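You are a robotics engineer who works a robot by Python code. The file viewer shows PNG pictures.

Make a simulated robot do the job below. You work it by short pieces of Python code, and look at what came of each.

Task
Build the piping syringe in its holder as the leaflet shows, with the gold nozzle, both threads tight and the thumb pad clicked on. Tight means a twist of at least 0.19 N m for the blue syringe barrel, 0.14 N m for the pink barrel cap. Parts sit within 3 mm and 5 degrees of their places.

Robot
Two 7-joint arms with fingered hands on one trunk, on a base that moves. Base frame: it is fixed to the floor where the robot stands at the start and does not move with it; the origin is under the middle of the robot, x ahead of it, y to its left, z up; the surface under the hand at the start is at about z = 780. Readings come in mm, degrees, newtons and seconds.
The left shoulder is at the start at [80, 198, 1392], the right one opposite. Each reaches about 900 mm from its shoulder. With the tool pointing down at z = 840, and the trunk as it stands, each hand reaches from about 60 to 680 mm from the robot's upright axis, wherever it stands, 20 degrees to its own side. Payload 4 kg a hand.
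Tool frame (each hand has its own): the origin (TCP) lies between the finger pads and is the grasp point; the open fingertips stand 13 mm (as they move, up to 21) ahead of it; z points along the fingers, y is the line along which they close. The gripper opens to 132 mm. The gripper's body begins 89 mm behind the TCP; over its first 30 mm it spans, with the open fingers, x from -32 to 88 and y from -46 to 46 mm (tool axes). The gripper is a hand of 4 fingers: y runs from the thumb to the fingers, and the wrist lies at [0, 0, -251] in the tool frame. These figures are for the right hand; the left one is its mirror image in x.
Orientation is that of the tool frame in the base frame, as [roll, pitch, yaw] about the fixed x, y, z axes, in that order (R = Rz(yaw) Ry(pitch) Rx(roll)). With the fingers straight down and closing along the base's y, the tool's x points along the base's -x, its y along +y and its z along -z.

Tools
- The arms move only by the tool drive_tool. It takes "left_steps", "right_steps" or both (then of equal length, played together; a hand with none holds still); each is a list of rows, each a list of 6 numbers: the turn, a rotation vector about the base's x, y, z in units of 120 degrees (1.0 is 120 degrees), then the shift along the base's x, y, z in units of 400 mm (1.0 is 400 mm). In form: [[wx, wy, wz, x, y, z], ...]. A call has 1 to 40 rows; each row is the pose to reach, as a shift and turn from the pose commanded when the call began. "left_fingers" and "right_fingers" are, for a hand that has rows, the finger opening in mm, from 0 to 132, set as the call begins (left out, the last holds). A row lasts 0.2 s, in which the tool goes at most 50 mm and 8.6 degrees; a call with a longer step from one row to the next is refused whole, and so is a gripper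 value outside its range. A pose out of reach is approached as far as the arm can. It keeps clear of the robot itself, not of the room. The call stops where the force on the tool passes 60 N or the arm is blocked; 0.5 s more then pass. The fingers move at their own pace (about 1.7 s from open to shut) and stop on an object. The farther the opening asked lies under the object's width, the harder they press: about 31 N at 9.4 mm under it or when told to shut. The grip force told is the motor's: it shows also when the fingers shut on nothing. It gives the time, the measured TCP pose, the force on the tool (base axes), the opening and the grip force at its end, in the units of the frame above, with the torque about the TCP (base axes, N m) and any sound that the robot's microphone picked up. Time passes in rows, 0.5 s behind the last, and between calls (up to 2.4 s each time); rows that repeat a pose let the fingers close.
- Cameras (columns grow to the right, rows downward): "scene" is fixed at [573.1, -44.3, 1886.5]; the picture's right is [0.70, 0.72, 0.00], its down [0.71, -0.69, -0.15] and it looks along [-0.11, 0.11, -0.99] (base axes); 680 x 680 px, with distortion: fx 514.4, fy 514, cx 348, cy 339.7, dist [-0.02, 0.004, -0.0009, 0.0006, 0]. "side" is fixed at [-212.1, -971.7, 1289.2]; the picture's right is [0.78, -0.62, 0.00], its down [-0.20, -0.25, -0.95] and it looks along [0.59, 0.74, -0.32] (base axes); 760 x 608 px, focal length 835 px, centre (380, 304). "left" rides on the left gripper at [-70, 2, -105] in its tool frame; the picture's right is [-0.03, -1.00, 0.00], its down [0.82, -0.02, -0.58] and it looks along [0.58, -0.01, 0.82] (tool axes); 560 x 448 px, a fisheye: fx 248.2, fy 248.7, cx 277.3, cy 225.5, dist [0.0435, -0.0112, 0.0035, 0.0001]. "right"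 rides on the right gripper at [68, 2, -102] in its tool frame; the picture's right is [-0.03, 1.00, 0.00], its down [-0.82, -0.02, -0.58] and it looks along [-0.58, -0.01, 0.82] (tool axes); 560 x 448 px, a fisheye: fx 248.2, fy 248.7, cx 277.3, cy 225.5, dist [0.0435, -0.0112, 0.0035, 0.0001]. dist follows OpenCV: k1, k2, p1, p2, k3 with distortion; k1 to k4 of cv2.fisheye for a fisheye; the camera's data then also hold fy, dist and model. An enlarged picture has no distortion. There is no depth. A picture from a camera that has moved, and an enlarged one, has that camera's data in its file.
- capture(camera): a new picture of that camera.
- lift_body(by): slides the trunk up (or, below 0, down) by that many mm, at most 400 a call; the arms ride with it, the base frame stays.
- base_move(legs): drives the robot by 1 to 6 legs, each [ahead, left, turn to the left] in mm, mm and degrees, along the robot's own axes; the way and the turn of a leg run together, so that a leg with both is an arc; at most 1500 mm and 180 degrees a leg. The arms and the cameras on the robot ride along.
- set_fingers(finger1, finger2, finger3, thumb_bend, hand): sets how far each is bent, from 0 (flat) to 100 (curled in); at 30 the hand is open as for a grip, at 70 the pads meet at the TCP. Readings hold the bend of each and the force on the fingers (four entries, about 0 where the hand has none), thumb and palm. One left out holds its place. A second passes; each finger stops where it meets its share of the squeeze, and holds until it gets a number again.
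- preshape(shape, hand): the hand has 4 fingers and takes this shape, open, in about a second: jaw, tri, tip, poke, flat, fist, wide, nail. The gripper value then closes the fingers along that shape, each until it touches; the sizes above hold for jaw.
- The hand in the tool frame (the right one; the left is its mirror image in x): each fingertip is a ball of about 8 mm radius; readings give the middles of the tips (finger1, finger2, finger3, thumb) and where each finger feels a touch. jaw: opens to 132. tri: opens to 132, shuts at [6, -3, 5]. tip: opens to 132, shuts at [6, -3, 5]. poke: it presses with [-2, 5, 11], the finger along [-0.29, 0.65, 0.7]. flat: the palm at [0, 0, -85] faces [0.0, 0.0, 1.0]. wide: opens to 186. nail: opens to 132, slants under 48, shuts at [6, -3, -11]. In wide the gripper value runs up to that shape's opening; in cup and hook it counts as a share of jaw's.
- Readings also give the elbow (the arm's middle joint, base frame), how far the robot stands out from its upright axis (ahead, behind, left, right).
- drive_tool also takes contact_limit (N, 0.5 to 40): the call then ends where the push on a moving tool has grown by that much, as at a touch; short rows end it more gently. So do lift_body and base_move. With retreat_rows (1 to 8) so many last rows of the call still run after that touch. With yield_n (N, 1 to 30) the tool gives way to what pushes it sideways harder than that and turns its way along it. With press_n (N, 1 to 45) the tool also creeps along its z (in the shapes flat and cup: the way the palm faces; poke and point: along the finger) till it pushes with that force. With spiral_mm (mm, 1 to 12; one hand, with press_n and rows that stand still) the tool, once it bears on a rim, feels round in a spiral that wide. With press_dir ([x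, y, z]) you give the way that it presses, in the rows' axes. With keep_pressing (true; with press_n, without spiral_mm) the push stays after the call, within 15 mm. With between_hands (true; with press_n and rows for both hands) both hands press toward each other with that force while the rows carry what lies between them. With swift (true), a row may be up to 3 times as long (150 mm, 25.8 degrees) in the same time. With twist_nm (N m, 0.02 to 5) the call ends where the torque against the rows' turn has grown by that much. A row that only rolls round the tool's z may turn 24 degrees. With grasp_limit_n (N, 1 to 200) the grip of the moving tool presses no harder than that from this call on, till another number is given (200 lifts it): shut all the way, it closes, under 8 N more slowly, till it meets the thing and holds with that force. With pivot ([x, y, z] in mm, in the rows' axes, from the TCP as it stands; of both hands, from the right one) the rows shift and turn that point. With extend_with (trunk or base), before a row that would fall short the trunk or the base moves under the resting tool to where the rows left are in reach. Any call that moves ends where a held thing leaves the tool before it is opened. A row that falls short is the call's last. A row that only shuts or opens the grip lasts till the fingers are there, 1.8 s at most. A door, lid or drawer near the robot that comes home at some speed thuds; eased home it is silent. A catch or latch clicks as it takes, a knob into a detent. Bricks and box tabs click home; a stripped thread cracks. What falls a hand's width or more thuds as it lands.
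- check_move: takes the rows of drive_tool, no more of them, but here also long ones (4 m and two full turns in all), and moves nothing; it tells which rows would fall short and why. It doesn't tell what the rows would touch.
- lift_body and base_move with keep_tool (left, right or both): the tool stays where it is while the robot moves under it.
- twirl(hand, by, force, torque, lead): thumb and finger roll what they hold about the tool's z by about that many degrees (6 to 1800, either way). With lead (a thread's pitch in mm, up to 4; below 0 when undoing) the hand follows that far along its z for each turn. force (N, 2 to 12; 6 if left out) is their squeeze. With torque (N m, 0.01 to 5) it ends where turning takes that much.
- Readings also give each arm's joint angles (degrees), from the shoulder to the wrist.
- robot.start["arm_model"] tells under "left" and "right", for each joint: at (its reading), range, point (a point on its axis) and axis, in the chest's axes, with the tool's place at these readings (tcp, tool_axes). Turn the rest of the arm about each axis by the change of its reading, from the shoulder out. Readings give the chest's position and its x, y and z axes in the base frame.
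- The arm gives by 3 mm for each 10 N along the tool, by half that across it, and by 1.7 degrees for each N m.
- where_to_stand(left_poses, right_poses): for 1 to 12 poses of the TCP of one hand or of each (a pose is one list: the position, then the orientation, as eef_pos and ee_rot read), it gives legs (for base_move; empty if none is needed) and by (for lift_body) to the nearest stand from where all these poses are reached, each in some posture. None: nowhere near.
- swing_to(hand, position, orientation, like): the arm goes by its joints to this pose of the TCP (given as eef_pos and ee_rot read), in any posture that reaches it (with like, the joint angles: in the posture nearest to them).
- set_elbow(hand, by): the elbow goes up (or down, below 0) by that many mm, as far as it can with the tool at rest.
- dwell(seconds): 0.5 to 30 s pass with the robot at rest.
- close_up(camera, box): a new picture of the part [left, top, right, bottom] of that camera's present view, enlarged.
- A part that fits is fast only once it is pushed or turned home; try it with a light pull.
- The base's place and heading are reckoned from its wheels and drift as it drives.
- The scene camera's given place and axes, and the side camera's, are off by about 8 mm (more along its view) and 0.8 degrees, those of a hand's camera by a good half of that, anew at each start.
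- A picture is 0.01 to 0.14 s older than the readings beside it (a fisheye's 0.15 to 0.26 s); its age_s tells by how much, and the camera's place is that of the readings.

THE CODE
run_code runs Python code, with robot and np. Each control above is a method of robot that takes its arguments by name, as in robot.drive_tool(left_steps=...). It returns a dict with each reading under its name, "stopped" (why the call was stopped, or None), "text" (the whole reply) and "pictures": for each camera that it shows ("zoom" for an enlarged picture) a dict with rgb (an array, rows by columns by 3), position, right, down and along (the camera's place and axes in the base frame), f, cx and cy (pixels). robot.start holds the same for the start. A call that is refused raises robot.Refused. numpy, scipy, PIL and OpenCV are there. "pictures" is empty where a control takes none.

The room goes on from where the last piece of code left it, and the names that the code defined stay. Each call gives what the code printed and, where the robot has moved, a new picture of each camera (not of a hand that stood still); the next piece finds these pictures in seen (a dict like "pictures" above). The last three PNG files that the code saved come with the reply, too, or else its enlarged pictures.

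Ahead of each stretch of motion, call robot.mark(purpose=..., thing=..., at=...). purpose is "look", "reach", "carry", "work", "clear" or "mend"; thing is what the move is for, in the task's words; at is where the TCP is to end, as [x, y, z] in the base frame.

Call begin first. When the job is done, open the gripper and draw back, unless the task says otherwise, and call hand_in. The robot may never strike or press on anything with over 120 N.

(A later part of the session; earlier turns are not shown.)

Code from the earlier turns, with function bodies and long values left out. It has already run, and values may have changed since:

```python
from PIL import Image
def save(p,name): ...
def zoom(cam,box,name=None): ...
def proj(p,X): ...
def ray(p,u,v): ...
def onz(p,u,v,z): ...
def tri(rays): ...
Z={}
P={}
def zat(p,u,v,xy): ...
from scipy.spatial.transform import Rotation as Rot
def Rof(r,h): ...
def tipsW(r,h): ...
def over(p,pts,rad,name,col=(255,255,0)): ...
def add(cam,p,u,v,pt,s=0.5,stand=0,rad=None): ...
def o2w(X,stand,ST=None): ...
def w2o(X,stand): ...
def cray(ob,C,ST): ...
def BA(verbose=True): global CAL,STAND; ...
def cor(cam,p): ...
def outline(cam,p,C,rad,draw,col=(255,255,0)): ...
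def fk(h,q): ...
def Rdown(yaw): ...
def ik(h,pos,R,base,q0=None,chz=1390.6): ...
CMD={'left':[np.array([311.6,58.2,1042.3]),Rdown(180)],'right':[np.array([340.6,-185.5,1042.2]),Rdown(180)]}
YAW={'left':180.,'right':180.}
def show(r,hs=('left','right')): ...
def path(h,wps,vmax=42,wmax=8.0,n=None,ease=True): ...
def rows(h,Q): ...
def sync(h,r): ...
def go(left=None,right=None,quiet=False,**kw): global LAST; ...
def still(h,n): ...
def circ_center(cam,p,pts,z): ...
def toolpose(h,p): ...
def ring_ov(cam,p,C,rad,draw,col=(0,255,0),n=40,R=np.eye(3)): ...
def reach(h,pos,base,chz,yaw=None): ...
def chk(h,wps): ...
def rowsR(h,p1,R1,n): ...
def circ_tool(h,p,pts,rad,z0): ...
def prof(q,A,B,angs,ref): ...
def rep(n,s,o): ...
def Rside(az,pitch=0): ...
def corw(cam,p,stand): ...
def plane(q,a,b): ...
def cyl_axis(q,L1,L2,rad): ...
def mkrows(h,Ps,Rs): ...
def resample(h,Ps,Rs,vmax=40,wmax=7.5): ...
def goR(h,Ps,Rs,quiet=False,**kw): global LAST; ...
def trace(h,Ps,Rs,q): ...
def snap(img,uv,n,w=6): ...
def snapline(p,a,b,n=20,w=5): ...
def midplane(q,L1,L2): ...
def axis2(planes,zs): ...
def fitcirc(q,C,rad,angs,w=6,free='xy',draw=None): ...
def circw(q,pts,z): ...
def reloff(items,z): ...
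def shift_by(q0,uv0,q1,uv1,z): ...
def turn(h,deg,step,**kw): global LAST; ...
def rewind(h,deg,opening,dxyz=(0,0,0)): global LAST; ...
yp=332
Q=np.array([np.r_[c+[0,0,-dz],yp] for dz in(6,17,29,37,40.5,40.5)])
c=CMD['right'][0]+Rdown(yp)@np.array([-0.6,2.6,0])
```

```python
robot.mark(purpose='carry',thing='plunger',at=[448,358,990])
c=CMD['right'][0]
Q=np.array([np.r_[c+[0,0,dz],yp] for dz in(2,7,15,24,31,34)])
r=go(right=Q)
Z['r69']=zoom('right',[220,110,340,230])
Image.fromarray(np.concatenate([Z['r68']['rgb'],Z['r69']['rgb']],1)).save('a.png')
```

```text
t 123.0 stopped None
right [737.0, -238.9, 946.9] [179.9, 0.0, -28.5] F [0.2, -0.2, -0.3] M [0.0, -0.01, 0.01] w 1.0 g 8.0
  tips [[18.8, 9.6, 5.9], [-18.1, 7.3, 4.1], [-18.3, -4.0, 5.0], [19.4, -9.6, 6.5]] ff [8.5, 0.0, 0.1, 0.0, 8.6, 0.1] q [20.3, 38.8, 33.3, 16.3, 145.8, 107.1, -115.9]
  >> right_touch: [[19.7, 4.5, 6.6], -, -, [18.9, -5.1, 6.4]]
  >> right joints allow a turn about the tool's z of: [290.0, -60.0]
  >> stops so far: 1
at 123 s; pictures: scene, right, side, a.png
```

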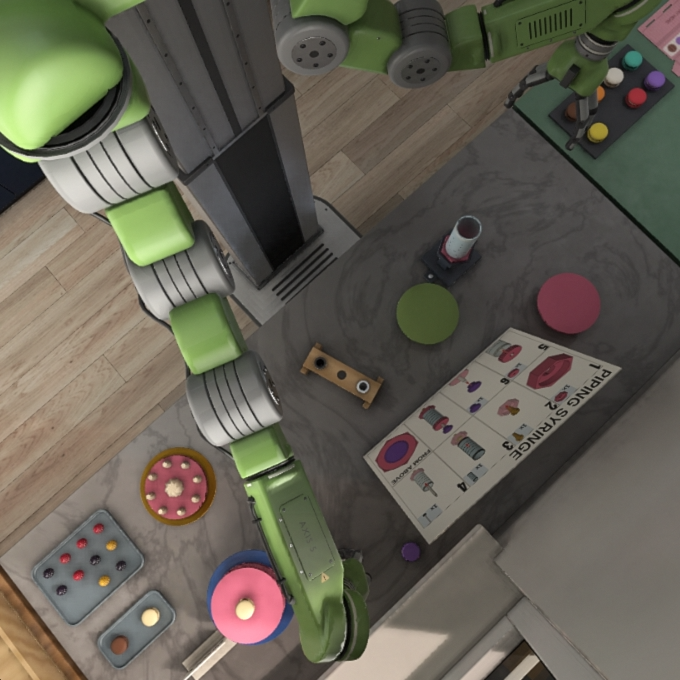

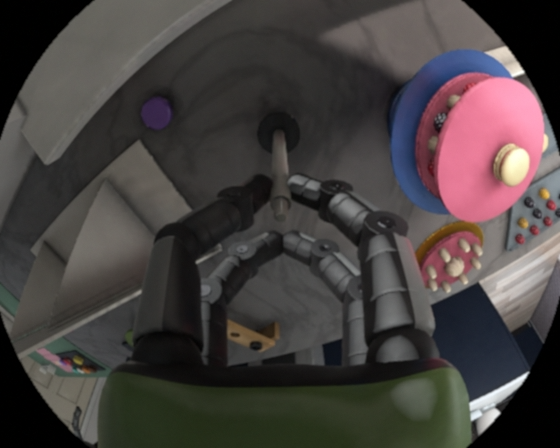

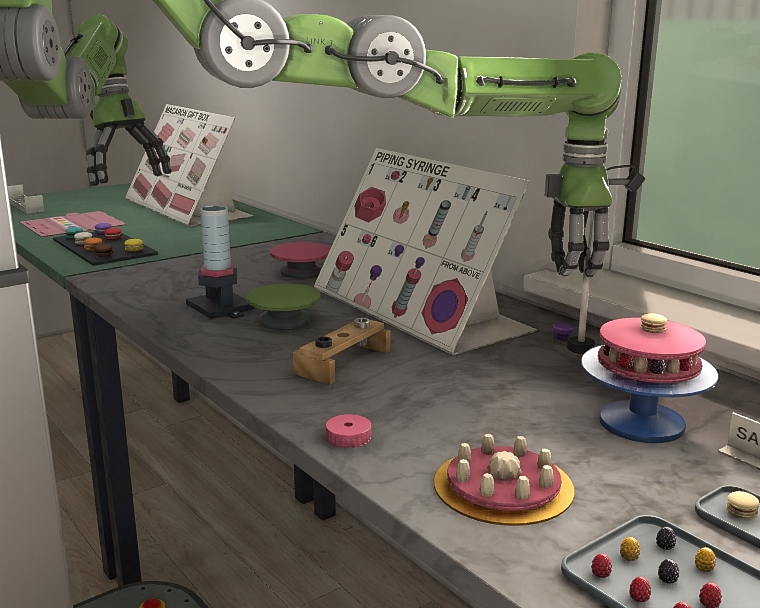

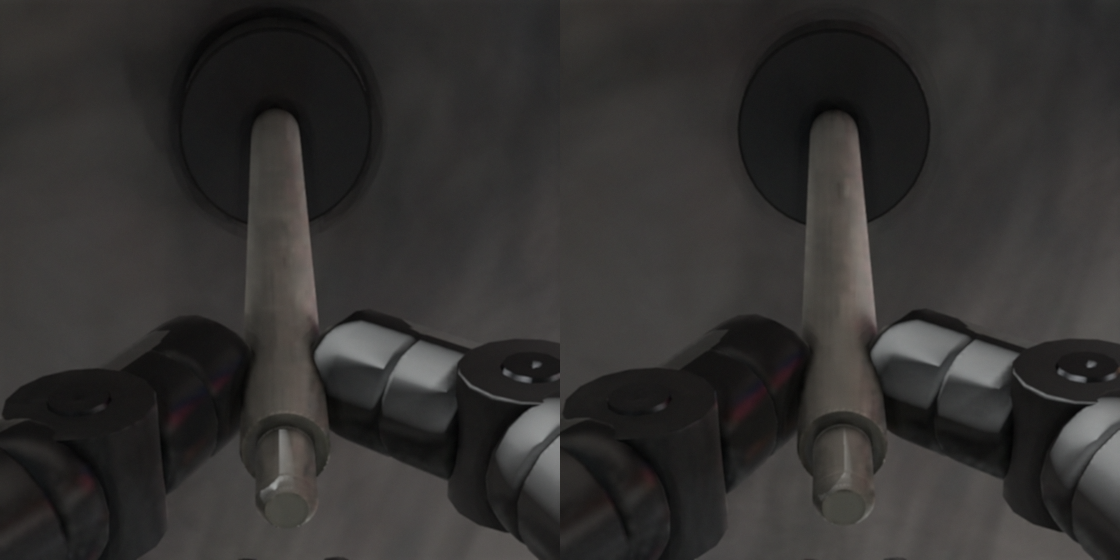

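```python
AX=np.array([463.3,349.3])
tg=AX-(Rdown(yp)@np.array([18.5,0,0]))[:2]
Q=path('right',[[700,-215,1000,yp],[632,-110,1060,yp],[622,60,1092,yp],[550,245,1112,yp],[tg[0],tg[1],1109,yp]],vmax=34)
t=robot.check_move(right_steps=rows('right',Q))['text'];print(len(Q),t[:200])
if 'fall short' not in t:
    r=go(right=np.r_[Q,Q[-1:]])
    Z['r70']=zoom('right',[220,85,340,205],'a.png')
    Z['s70']=zoom('side',[140,115,290,235],'b.png')
    Z['l70']=zoom('left',[225,270,355,400],'c.png')
```

```text
24 every row is in reach
right fingertips at the last pose, as now bent (base frame): [[458.0, 341.0, 1103.0], [428.0, 361.0, 1105.0], [433.0, 371.0, 1104.0], [468.0, 358.0, 1103.0]]
t 128.9 stopped None
right [445.2, 358.9, 1109.5] [179.9, 0.0, -28.5] F [-0.7, 0.6, -0.1] M [0.01, 0.04, -0.01] w 2.2 g 3.1
  tips [[18.6, 11.0, 5.9], [-18.1, 7.3, 4.1], [-18.3, -4.0, 5.0], [19.3, -9.6, 5.6]] ff [4.5, 0.0, 0.0, 0.1, 4.5, 0.1] q [-57.0, 3.6, 84.3, 28.5, 111.4, 157.8, -73.0]
  >> right_touch: [[19.3, 4.8, 6.3], -, -, [18.6, -4.4, 5.9]]
  >> right joints allow a turn about the tool's z of: [250.0, -110.0]
  >> stops so far: 1
at 129 s; pictures: scene, right, side, a.png, b.png, c.png
```

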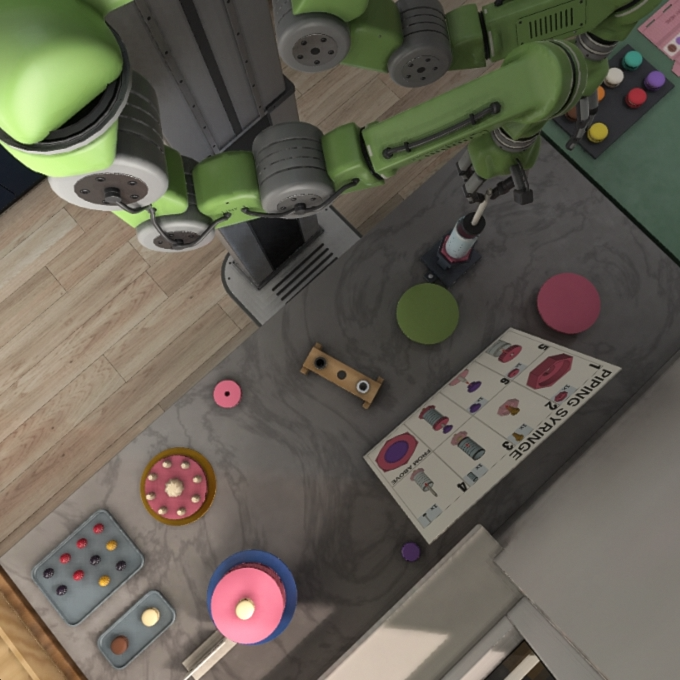

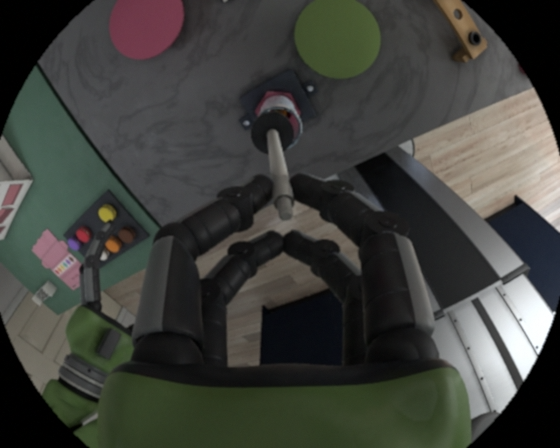

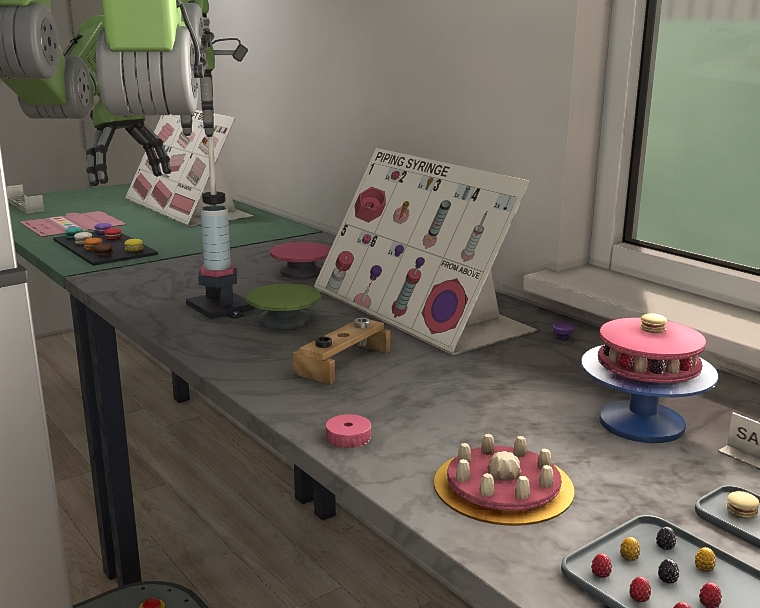

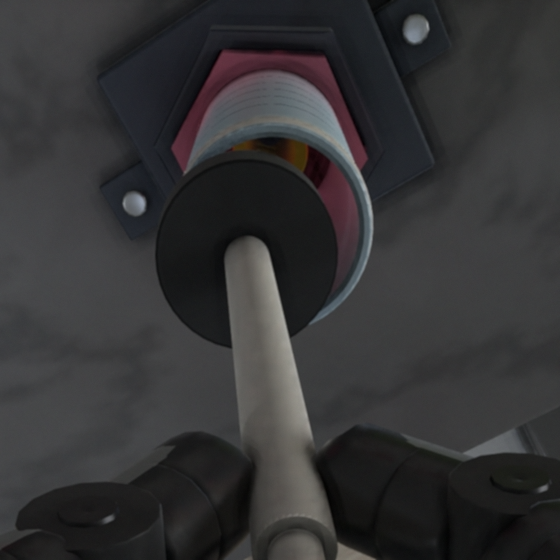

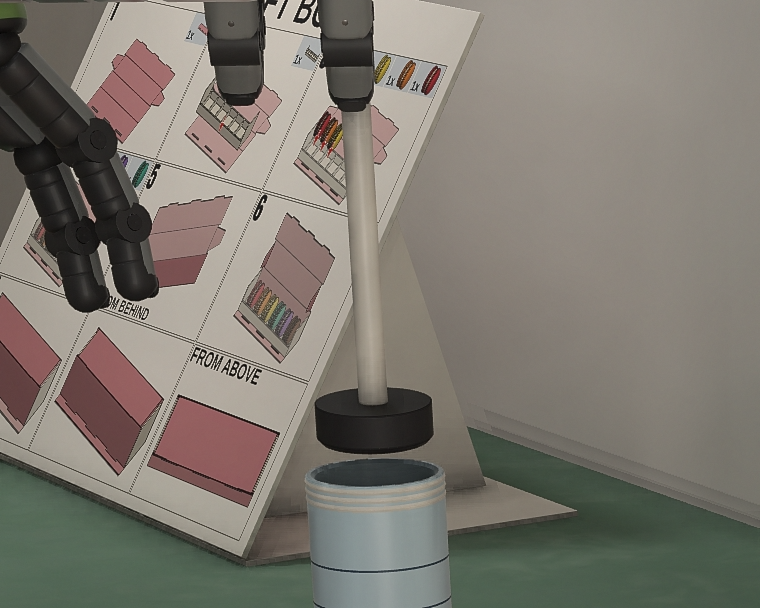

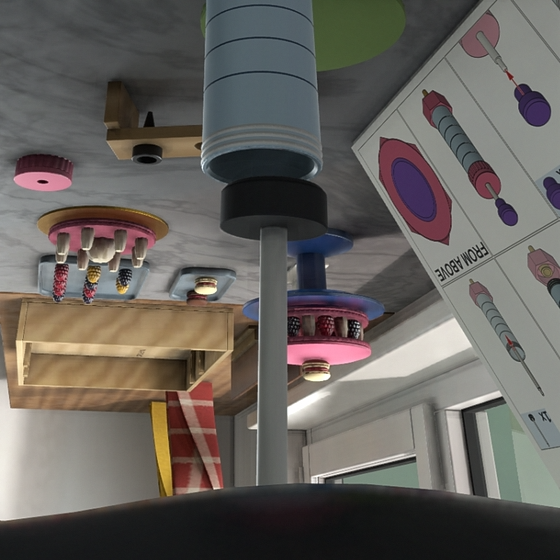

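```python
def measure_pl(ks,kl,rodS,barS,rodL,barL):
    qs=cor('side',Z[ks]);ql=corw('left',Z[kl],1)
    f=lambda q,L:midplane(q,snapline(q,*L[0],w=4),snapline(q,*L[1],w=4))
    ar=axis2([f(qs,rodS),f(ql,rodL)],[966,976,1103]);ab=axis2([f(qs,barS),f(ql,barL)],[866,966])
    return ar,ab,qs,ql
ar,ab,qs,ql=measure_pl('s70','l70',[((343,125),(358,380)),((371,125),(386,380))],[((308,520),(313,600)),((447,520),(452,600))],[((259,245),(257,478)),((287,245),(287,478))],[((206,10),(203,130)),((313,10),(320,130))])
print(ar,ab,sep='\n')
print('piston top z',zat(qs,373,402,ar[1]),'bottom',zat(qs,375,438,ar[1]),'barrel top',zat(qs,375,474,ab[1]))
qr=corw('right',Z['r70'],1)
print(circw(qr,[(156,258),(337,255),(246,160),(230,346)],988.5),circw(qr,[(373,228),(272,133),(345,160),(345,297)],966.3))
print(fitcirc(cor('scene',zoom('scene',[420,170,520,270],'a.png')),np.r_[ab[1]],24,np.arange(180,360,6),w=8))
```

```text
[[ 466.4633858   354.83523901  966.        ]
 [ 466.19942937  354.05881518  976.        ]
 [ 462.84718266  344.19823252 1103.        ]]
[[462.06415225 349.02513241 866.        ]
 [462.42522566 347.53259148 966.        ]]
piston top z [466.77809055 353.76157375 990.21468491] bottom [466.6578511  353.82338977 977.42836887] barrel top [462.4872464  347.50078371 966.26235496]
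(array([459.62879284, 350.6394905 , 988.5       ]), np.float64(20.225573547644018)) (array([455.71826724, 343.51544109, 966.3       ]), np.float64(22.07892784429854))
(array([464.17273851, 347.93271033, 966.        ]), 24, 0.5)
at 129 s; pictures: a.png
```

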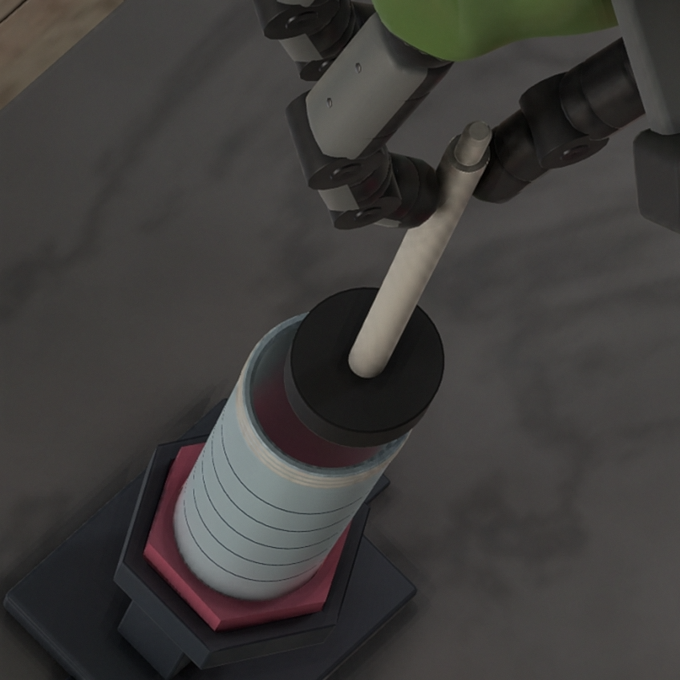

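```python
def about(h,pivot,rv,shift,fr):
    p0,R0=CMD[h];Ps=[];Rs=[]
    for a in fr:
        Rr=Rot.from_rotvec(np.array(rv)*a).as_matrix();Ps.append(pivot+Rr@(p0-pivot)+np.array(shift)*a);Rs.append(Rr@R0)
    return Ps,Rs
piv=CMD['right'][0]+CMD['right'][1]@np.array([19,0,6])
Ps,Rs=about('right',piv,[-0.053,0.030,0],[0,0.3,-6],[.25,.6,.9,1,1])
print(robot.check_move(right_steps=mkrows('right',Ps,Rs))['text'][:60])
r=goR('right',Ps,Rs)
Z['r71']=zoom('right',[220,85,340,205],'a.png')
Z['s71']=zoom('side',[140,115,290,235],'b.png')
Z['l71']=zoom('left',[225,270,355,400],'c.png')
```

```text
every row is in reach
right fingertips at the last pose, as 
t 130.0 stopped None
right [446.1, 359.4, 1103.0] [176.3, 0.1, -28.3] F [0.3, -0.3, -0.2] M [0.02, 0.05, 0.01] w 2.2 g 3.9
  tips [[18.6, 11.0, 5.9], [-18.1, 7.3, 4.1], [-18.3, -4.0, 5.0], [19.3, -9.6, 5.6]] ff [4.6, 0.1, 0.1, 0.0, 4.6, 0.0] q [-57.1, 7.8, 83.2, 21.3, 112.4, 156.4, -71.8]
  >> right_touch: [[19.7, 5.3, 6.4], -, -, [18.7, -4.0, 6.5]]
  >> right joints allow a turn about the tool's z of: [250.0, -110.0]
  >> stops so far: 1
at 130 s; pictures: scene, right, side, a.png, b.png, c.png
```

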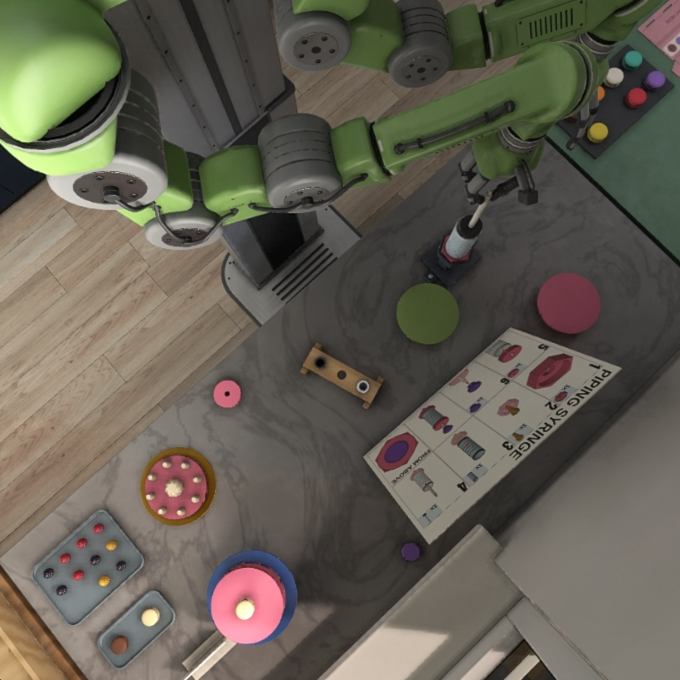

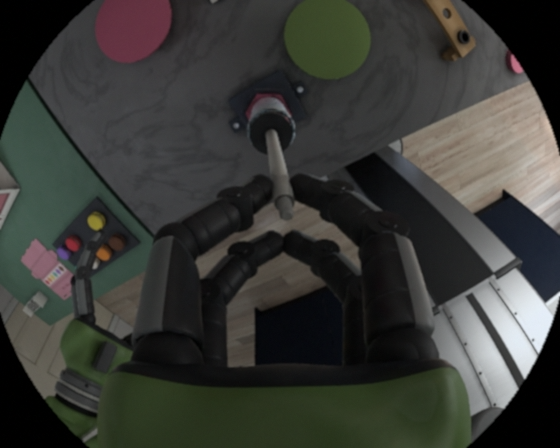

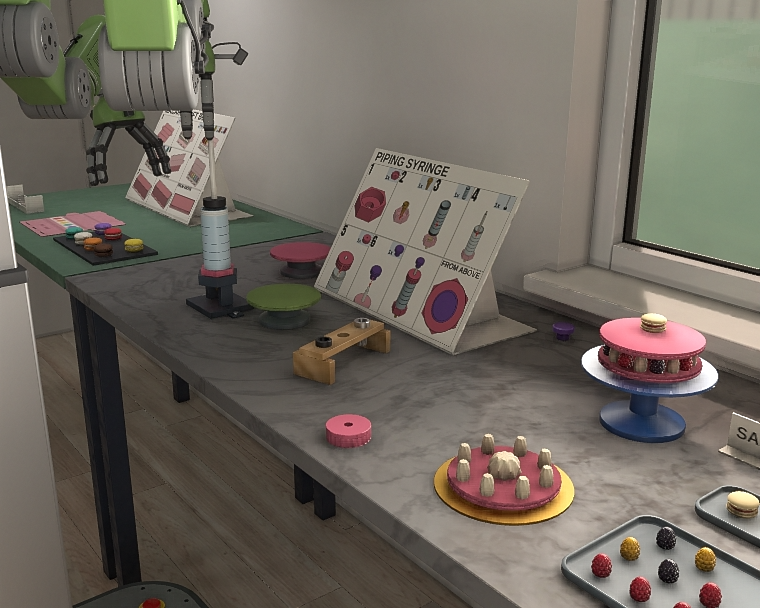

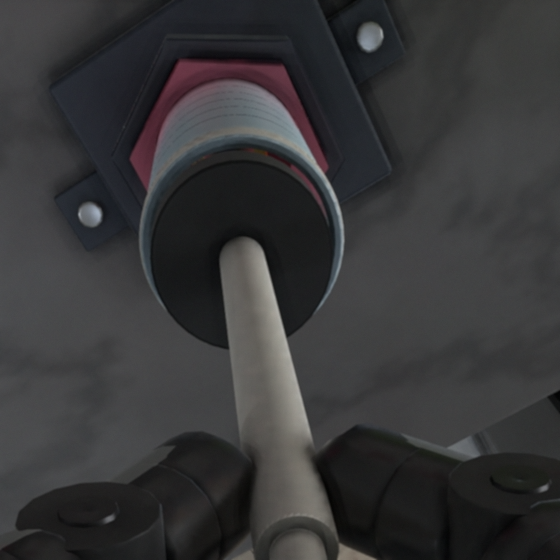

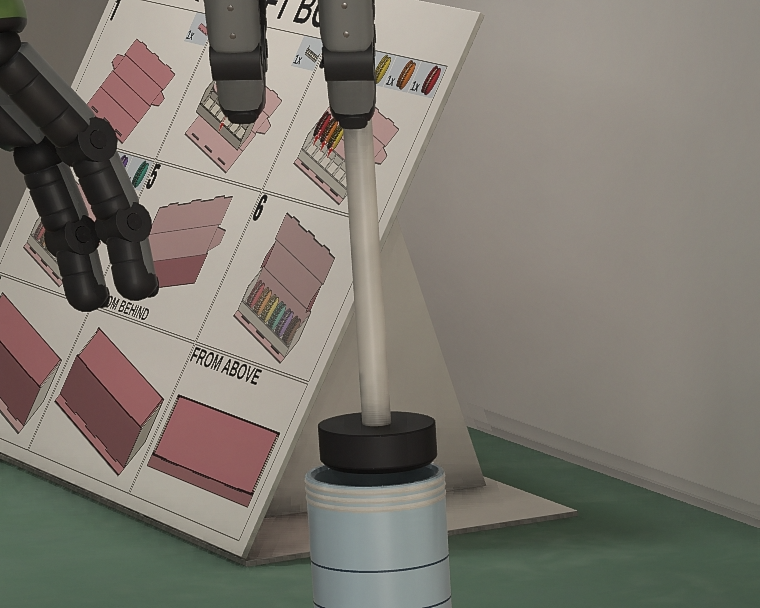

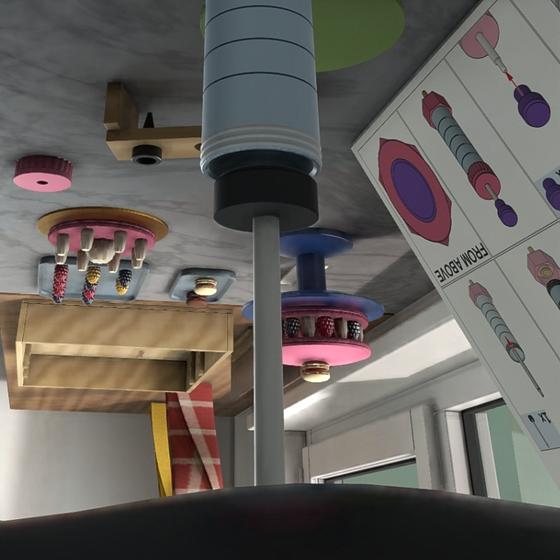

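```python
c=CMD['right'][0]+[-1.4,0.7,0];Rn=CMD['right'][1]
r=goR('right',[c+[0,0,-dz] for dz in(0,1.5,3.5,5.5,7.5,10,13,16,20,24)],[Rn]*10,contact_limit=2.5)
Z['r72']=zoom('right',[220,85,340,205],'a.png')
Z['s72']=zoom('side',[140,125,290,245],'b.png')
```

```text
t 132.4 stopped None
right [446.0, 359.2, 1078.2] [176.4, 0.1, -28.5] F [-0.3, -0.8, -0.1] M [0.05, -0.01, 0.0] w 2.2 g 3.7
  tips [[18.6, 11.0, 5.9], [-18.1, 7.3, 4.1], [-18.3, -4.0, 5.0], [19.3, -9.6, 5.6]] ff [4.6, 0.0, 0.0, 0.0, 4.7, 0.1] q [-57.3, 6.1, 78.7, 26.5, 115.0, 153.4, -69.0]
  >> right_touch: [[19.3, 4.4, 5.8], -, -, [19.0, -5.1, 6.1]]
  >> right joints allow a turn about the tool's z of: [250.0, -110.0]
  >> stops so far: 1
at 132 s; pictures: scene, right, side, a.png, b.png
```

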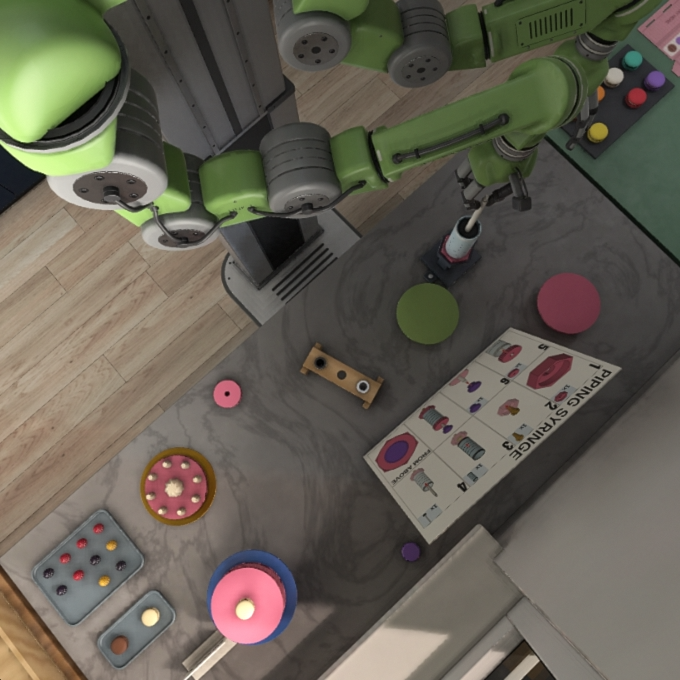

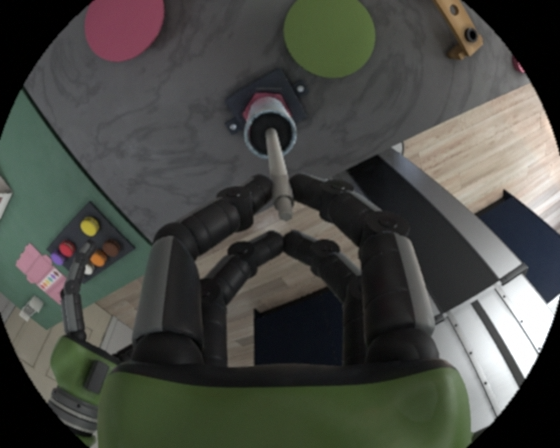

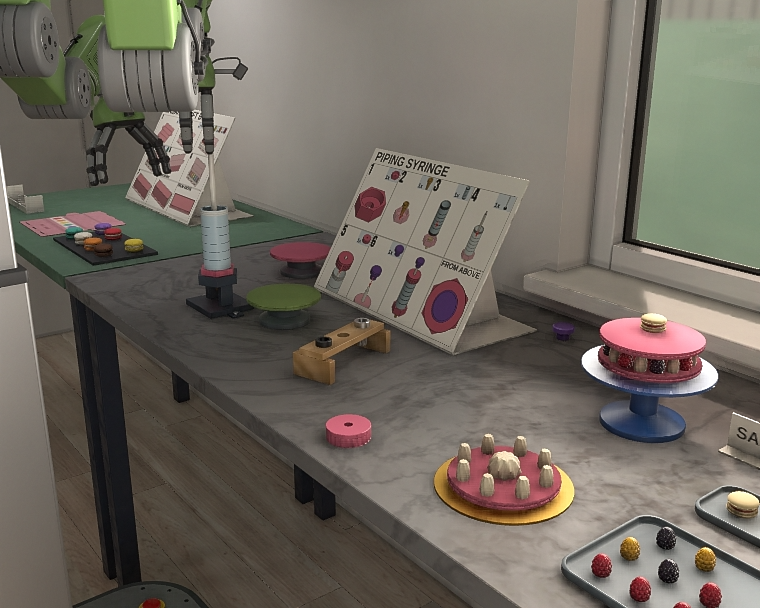

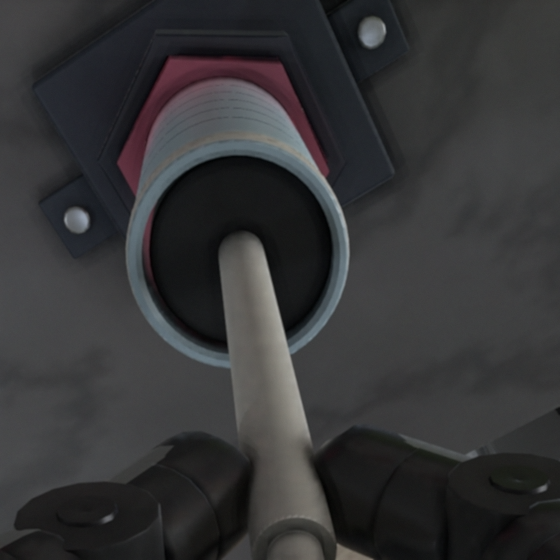

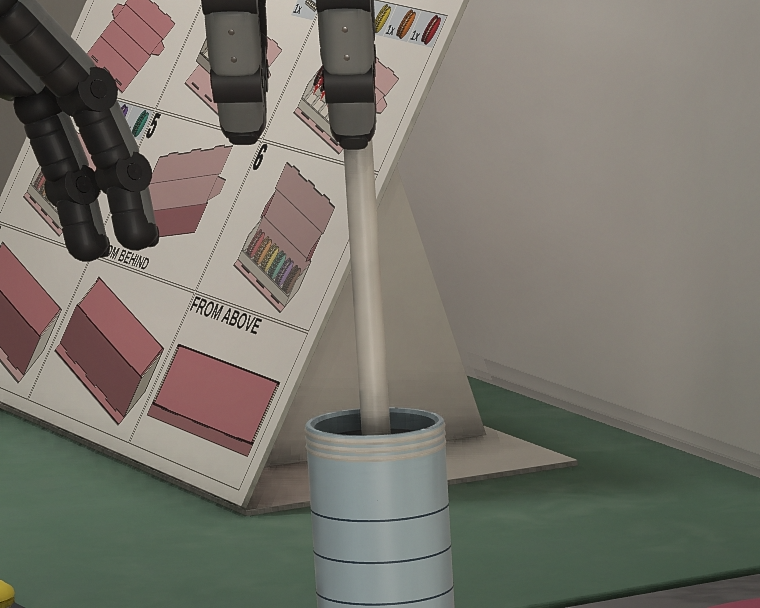

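```python
c=CMD['right'][0];Rn=CMD['right'][1]
r=goR('right',[c+[0,0.3*dz/90,-dz] for dz in(6,18,33,48,62,74,80)],[Rn]*7)
c=CMD['right'][0]
r=goR('right',[c+[0,0,-dz] for dz in(2.5,5,7,8.5,10,11.5,13,14.5,16,18,20)],[Rn]*11,contact_limit=3)
Z['r73']=zoom('right',[195,100,365,270],'a.png')
Z['s73']=zoom('side',[140,150,290,270],'b.png')
```

```text
t 134.2 stopped None
right [446.5, 359.6, 999.9] [176.4, 0.0, -28.4] F [0.1, 0.7, -0.2] M [0.03, 0.0, 0.01] w 2.2 g 3.6
  tips [[18.6, 11.0, 5.9], [-18.1, 7.3, 4.1], [-18.3, -4.0, 5.0], [19.3, -9.6, 5.6]] ff [4.6, 0.0, 0.0, 0.0, 4.5, 0.1] q [-57.3, 4.7, 63.1, 38.3, 124.8, 141.4, -59.2]
  >> right_touch: [[18.7, 4.5, 6.8], -, -, [18.7, -5.2, 5.7]]
  >> right joints allow a turn about the tool's z of: [250.0, -120.0]
  >> stops so far: 1
t 136.4 stopped stopped in row 9 (right hand): the force on the tool changed by as much as was asked; the commanded pose now lies on the row's line, as far along as the tool got
right [446.3, 359.9, 987.7] [176.4, 0.0, -28.4] F [-0.2, -0.3, 1.8] M [0.02, -0.01, -0.02] w 2.1 g 4.7
  tips [[18.0, 10.3, 6.5], [-18.1, 7.3, 4.1], [-18.3, -4.0, 5.0], [18.8, -11.8, 5.7]] ff [5.7, 0.0, 0.0, 0.0, 5.9, 0.0] q [-57.3, 4.7, 60.8, 39.6, 126.3, 139.2, -57.6]
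  >> right_touch: [[18.7, 4.3, 6.2], -, -, [19.2, -5.1, 5.7]]
  >> right joints allow a turn about the tool's z of: [250.0, -120.0]
  >> stops so far: 1
  >> stopped in row 9 (right hand): the force on the tool changed by as much as was asked; the commanded pose now lies on the row's line, as far along as the tool got
at 136 s; pictures: scene, right, side, a.png, b.png
```

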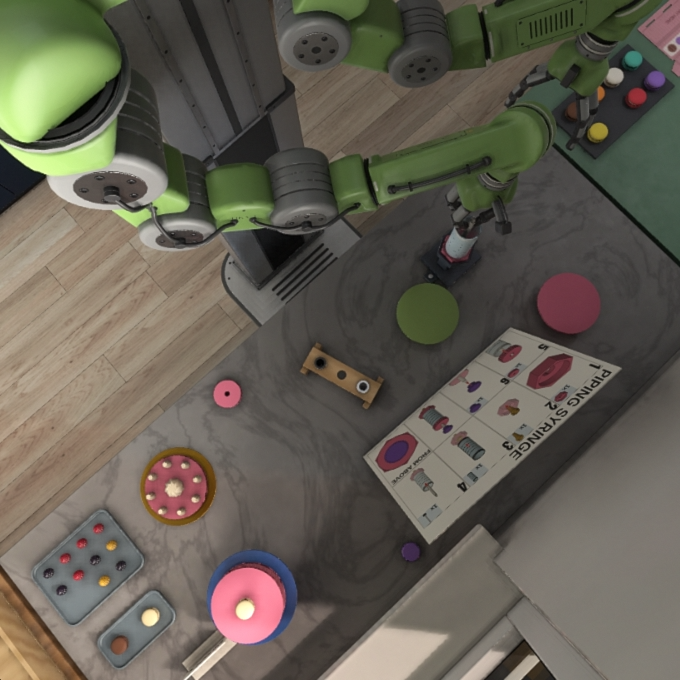

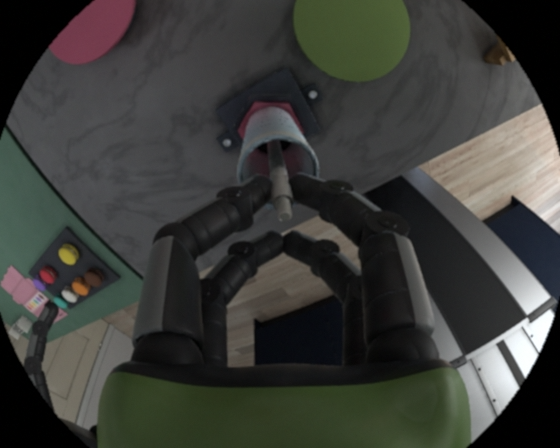

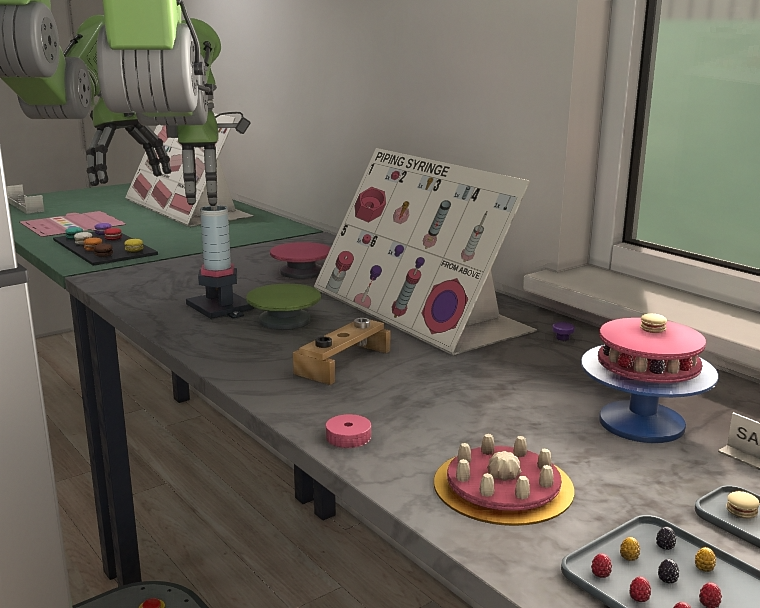

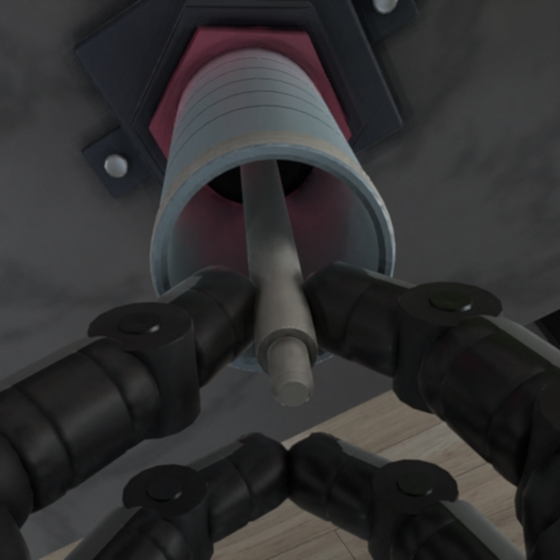

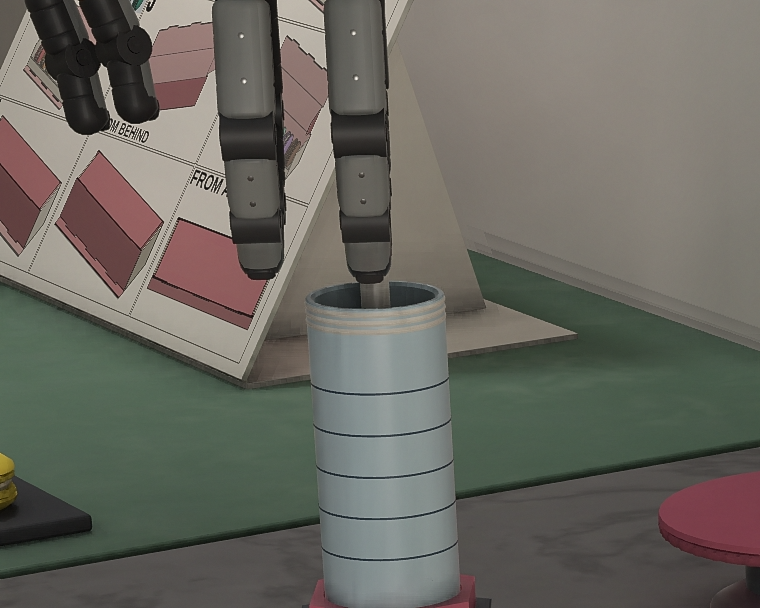

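```python
robot.mark(purpose='clear',thing='plunger',at=[446,360,1036])
c=CMD['right'][0];Rn=CMD['right'][1]
r=goR('right',[c+[0,0,dz] for dz in(0,0,5,18,34,46)],[Rn]*6,right_fingers=40)
Z['s74']=zoom('side',[140,150,290,270],'b.png')
Z['r74']=zoom('right',[195,90,365,260],'a.png')
YAW['right']=331.6
CAP=w2o(P['cap2'],1);print(CAP)
for yc in (332,300,270):
    tg=CAP-Rdown(yc)@np.array([18,0,0])
    Q=path('right',[[455,320,1042,332],[490,80,985,(332+yc)/2],[400,-140,885,yc],[tg[0],tg[1],835,yc],[tg[0],tg[1],798,yc]],vmax=44)
    print(yc,tg,robot.check_move(right_steps=rows('right',Q))['text'][:130])
```

```text
t 139.0 stopped None
right [446.0, 359.5, 1033.7] [176.5, 0.0, -28.3] F [-0.2, 0.3, -0.1] M [0.0, -0.03, 0.0] w 38.9 g 0.1
  tips [[17.6, 27.5, 4.8], [-17.9, 27.5, 4.8], [-17.1, -28.5, 5.4], [19.4, -27.9, 6.1]] ff [0.0, 0.0, 0.0, 0.0, 0.1, 0.0] q [-57.3, 4.6, 69.5, 34.9, 120.3, 147.1, -63.7]
  >> right joints allow a turn about the tool's z of: [250.0, -120.0]
  >> stops so far: 1
[ 351.26825173 -199.80142192  798.70678131]
332 [ 335.37519506 -191.35093379  798.70678131] right hand would fall short: row 12 (row 12: the arm would meet the robot's body; short by 27.0 mm and 0.0 degrees; another postur
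300 [ 342.26825173 -184.21296465  798.70678131] right hand would fall short: row 12 (row 12: the arm would meet the robot's body; short by 23.0 mm and 1.0 degrees; another postur
270 [ 351.26825173 -181.80142192  798.70678131] right hand would fall short: row 11 (row 11: the arm would meet the robot's body; short by 8.0 mm and 1.0 degrees; another posture
at 139 s; pictures: scene, right, side, b.png, a.png
```

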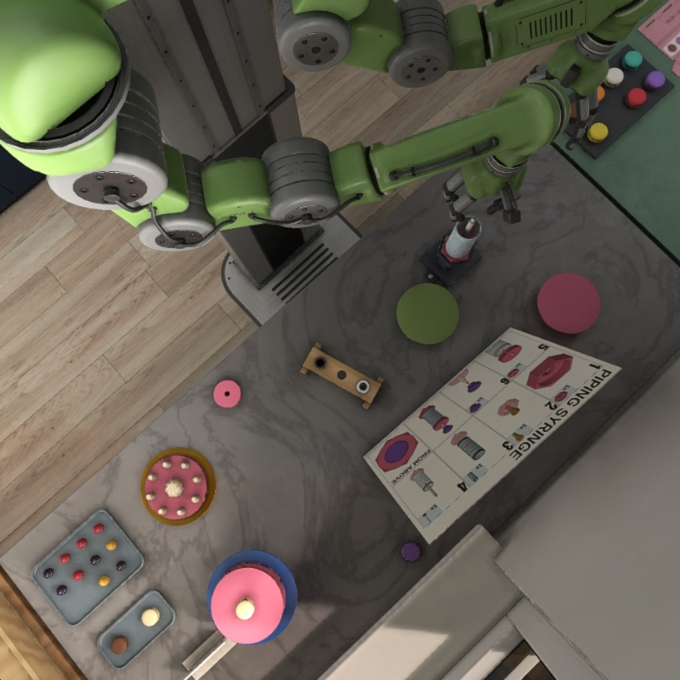

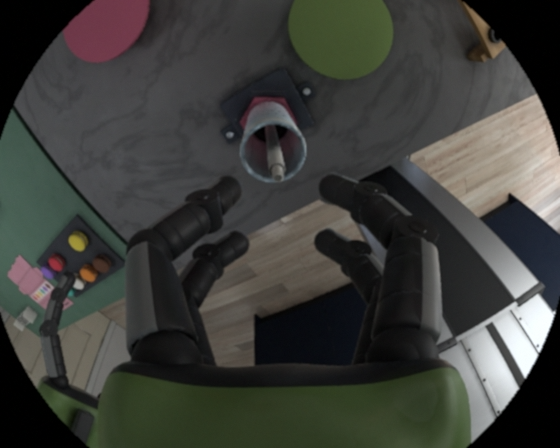

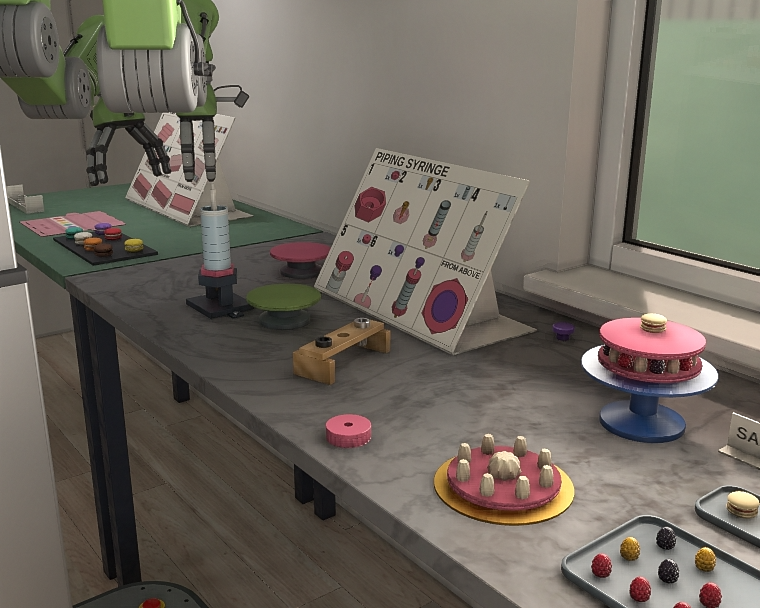

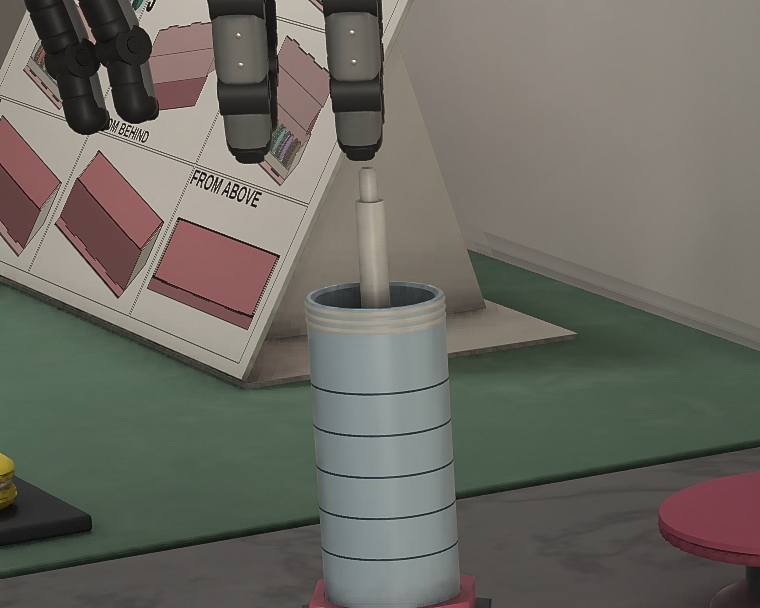

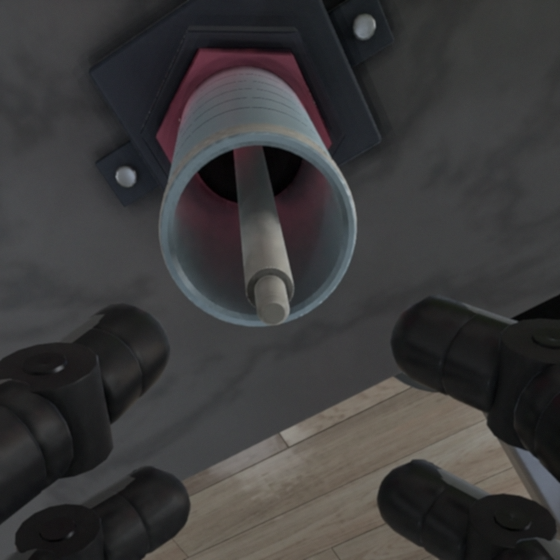

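```python
for yc in (332,345):
  for mid in ([400,-140,885],[430,-170,880]):
    tg=CAP-Rdown(yc)@np.array([-18,0,0])
    Q=path('right',[[455,320,1042,332],[500,70,985,(332+yc)/2],mid+[yc],[tg[0],tg[1],832,yc],[tg[0],tg[1],798,yc]],vmax=44)
    print(yc,mid,tg,len(Q),robot.check_move(right_steps=rows('right',Q))['text'][:130])
```

```text
332 [400, -140, 885] [ 367.1613084  -208.25191005  798.70678131] 18 right hand would fall short: row 12 (row 12: the arm would meet the robot's body; short by 19.0 mm and 0.0 degrees; another postur
332 [430, -170, 880] [ 367.1613084  -208.25191005  798.70678131] 18 right hand would fall short: row 12 (row 12: the arm would meet the robot's body; short by 38.0 mm and 0.0 degrees; another postur
345 [400, -140, 885] [ 368.65491661 -204.46016473  798.70678131] 18 right hand would fall short: row 12 (row 12: the arm would meet the robot's body; short by 17.0 mm and 0.0 degrees; another postur
345 [430, -170, 880] [ 368.65491661 -204.46016473  798.70678131] 18 right hand would fall short: row 12 (row 12: the arm would meet the robot's body; short by 36.0 mm and 1.0 degrees; another postur
at 139 s; pictures: scene, side
```

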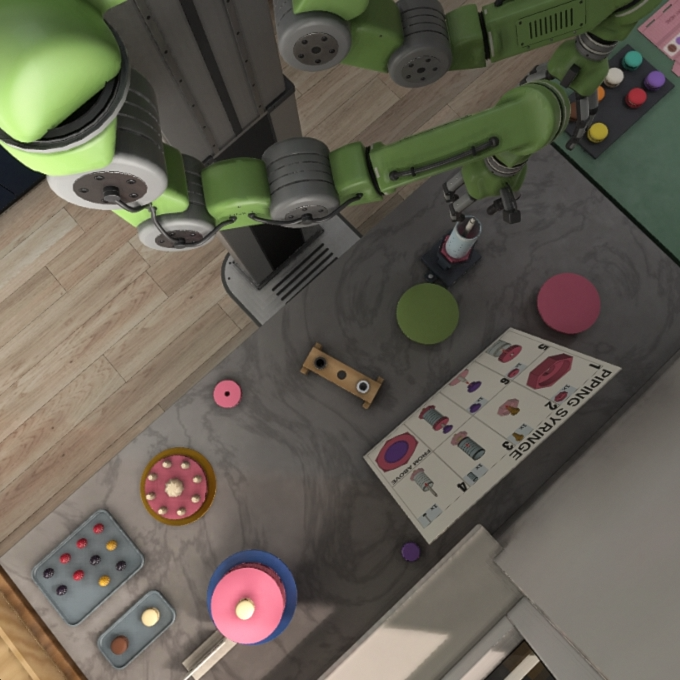

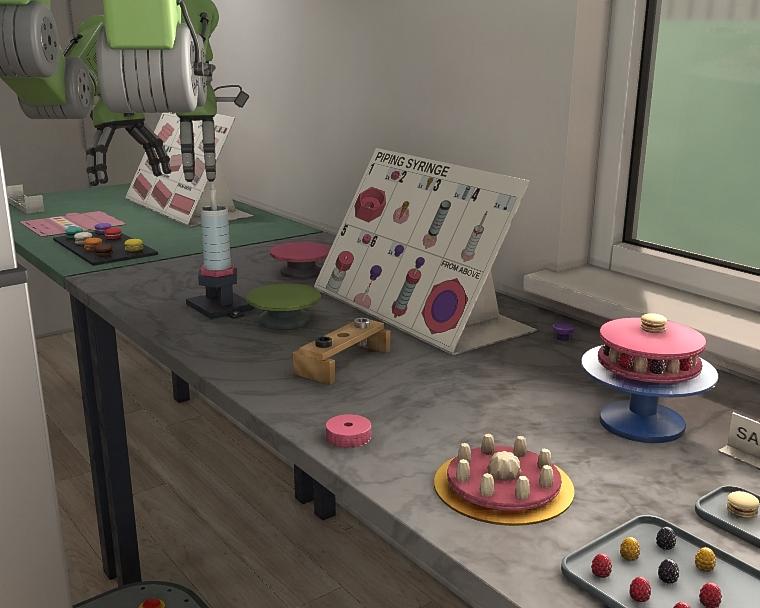

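```python
yc=335;tg=CAP-Rdown(yc)@np.array([-18,0,0]);best=None
for mids in ([[520,70,975],[480,-140,880],[410,-200,842]],[[540,70,975],[510,-150,880],[430,-215,842]],[[560,70,975],[530,-170,875],[440,-225,838]]):
    Q=path('right',[[462,320,1042,332]]+[m+[yc] for m in mids]+[[tg[0],tg[1],828,yc]],vmax=42)
    t=robot.check_move(right_steps=rows('right',np.r_[Q,[[tg[0],tg[1],812,yc],[tg[0],tg[1],797,yc]]]))['text'];print(len(Q),t[:130])
    if 'fall short' not in t: best=Q;break
if best is not None:
    robot.mark(purpose='reach',thing='pink barrel cap',at=[float(tg[0]),float(tg[1]),798])
    r=go(right=np.r_[best,best[-1:]],right_fingers=70)
    Z['r75']=zoom('right',[200,130,360,290],'a.png')
    Z['s75']=zoom('side',[288,365,414,466],'b.png')
```

```text
19 right hand would fall short: row 13 (row 13: the arm would meet the robot's body; short by 26.0 mm and 0.0 degrees; another postur
20 right hand would fall short: row 18 (row 18: the arm would meet the robot's body; short by 38.0 mm and 0.0 degrees; another postur
21 right hand would fall short: row 19 (row 19: the arm would meet the robot's body; short by 30.0 mm and 0.0 degrees; another postur
at 139 s; pictures: scene, side
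```

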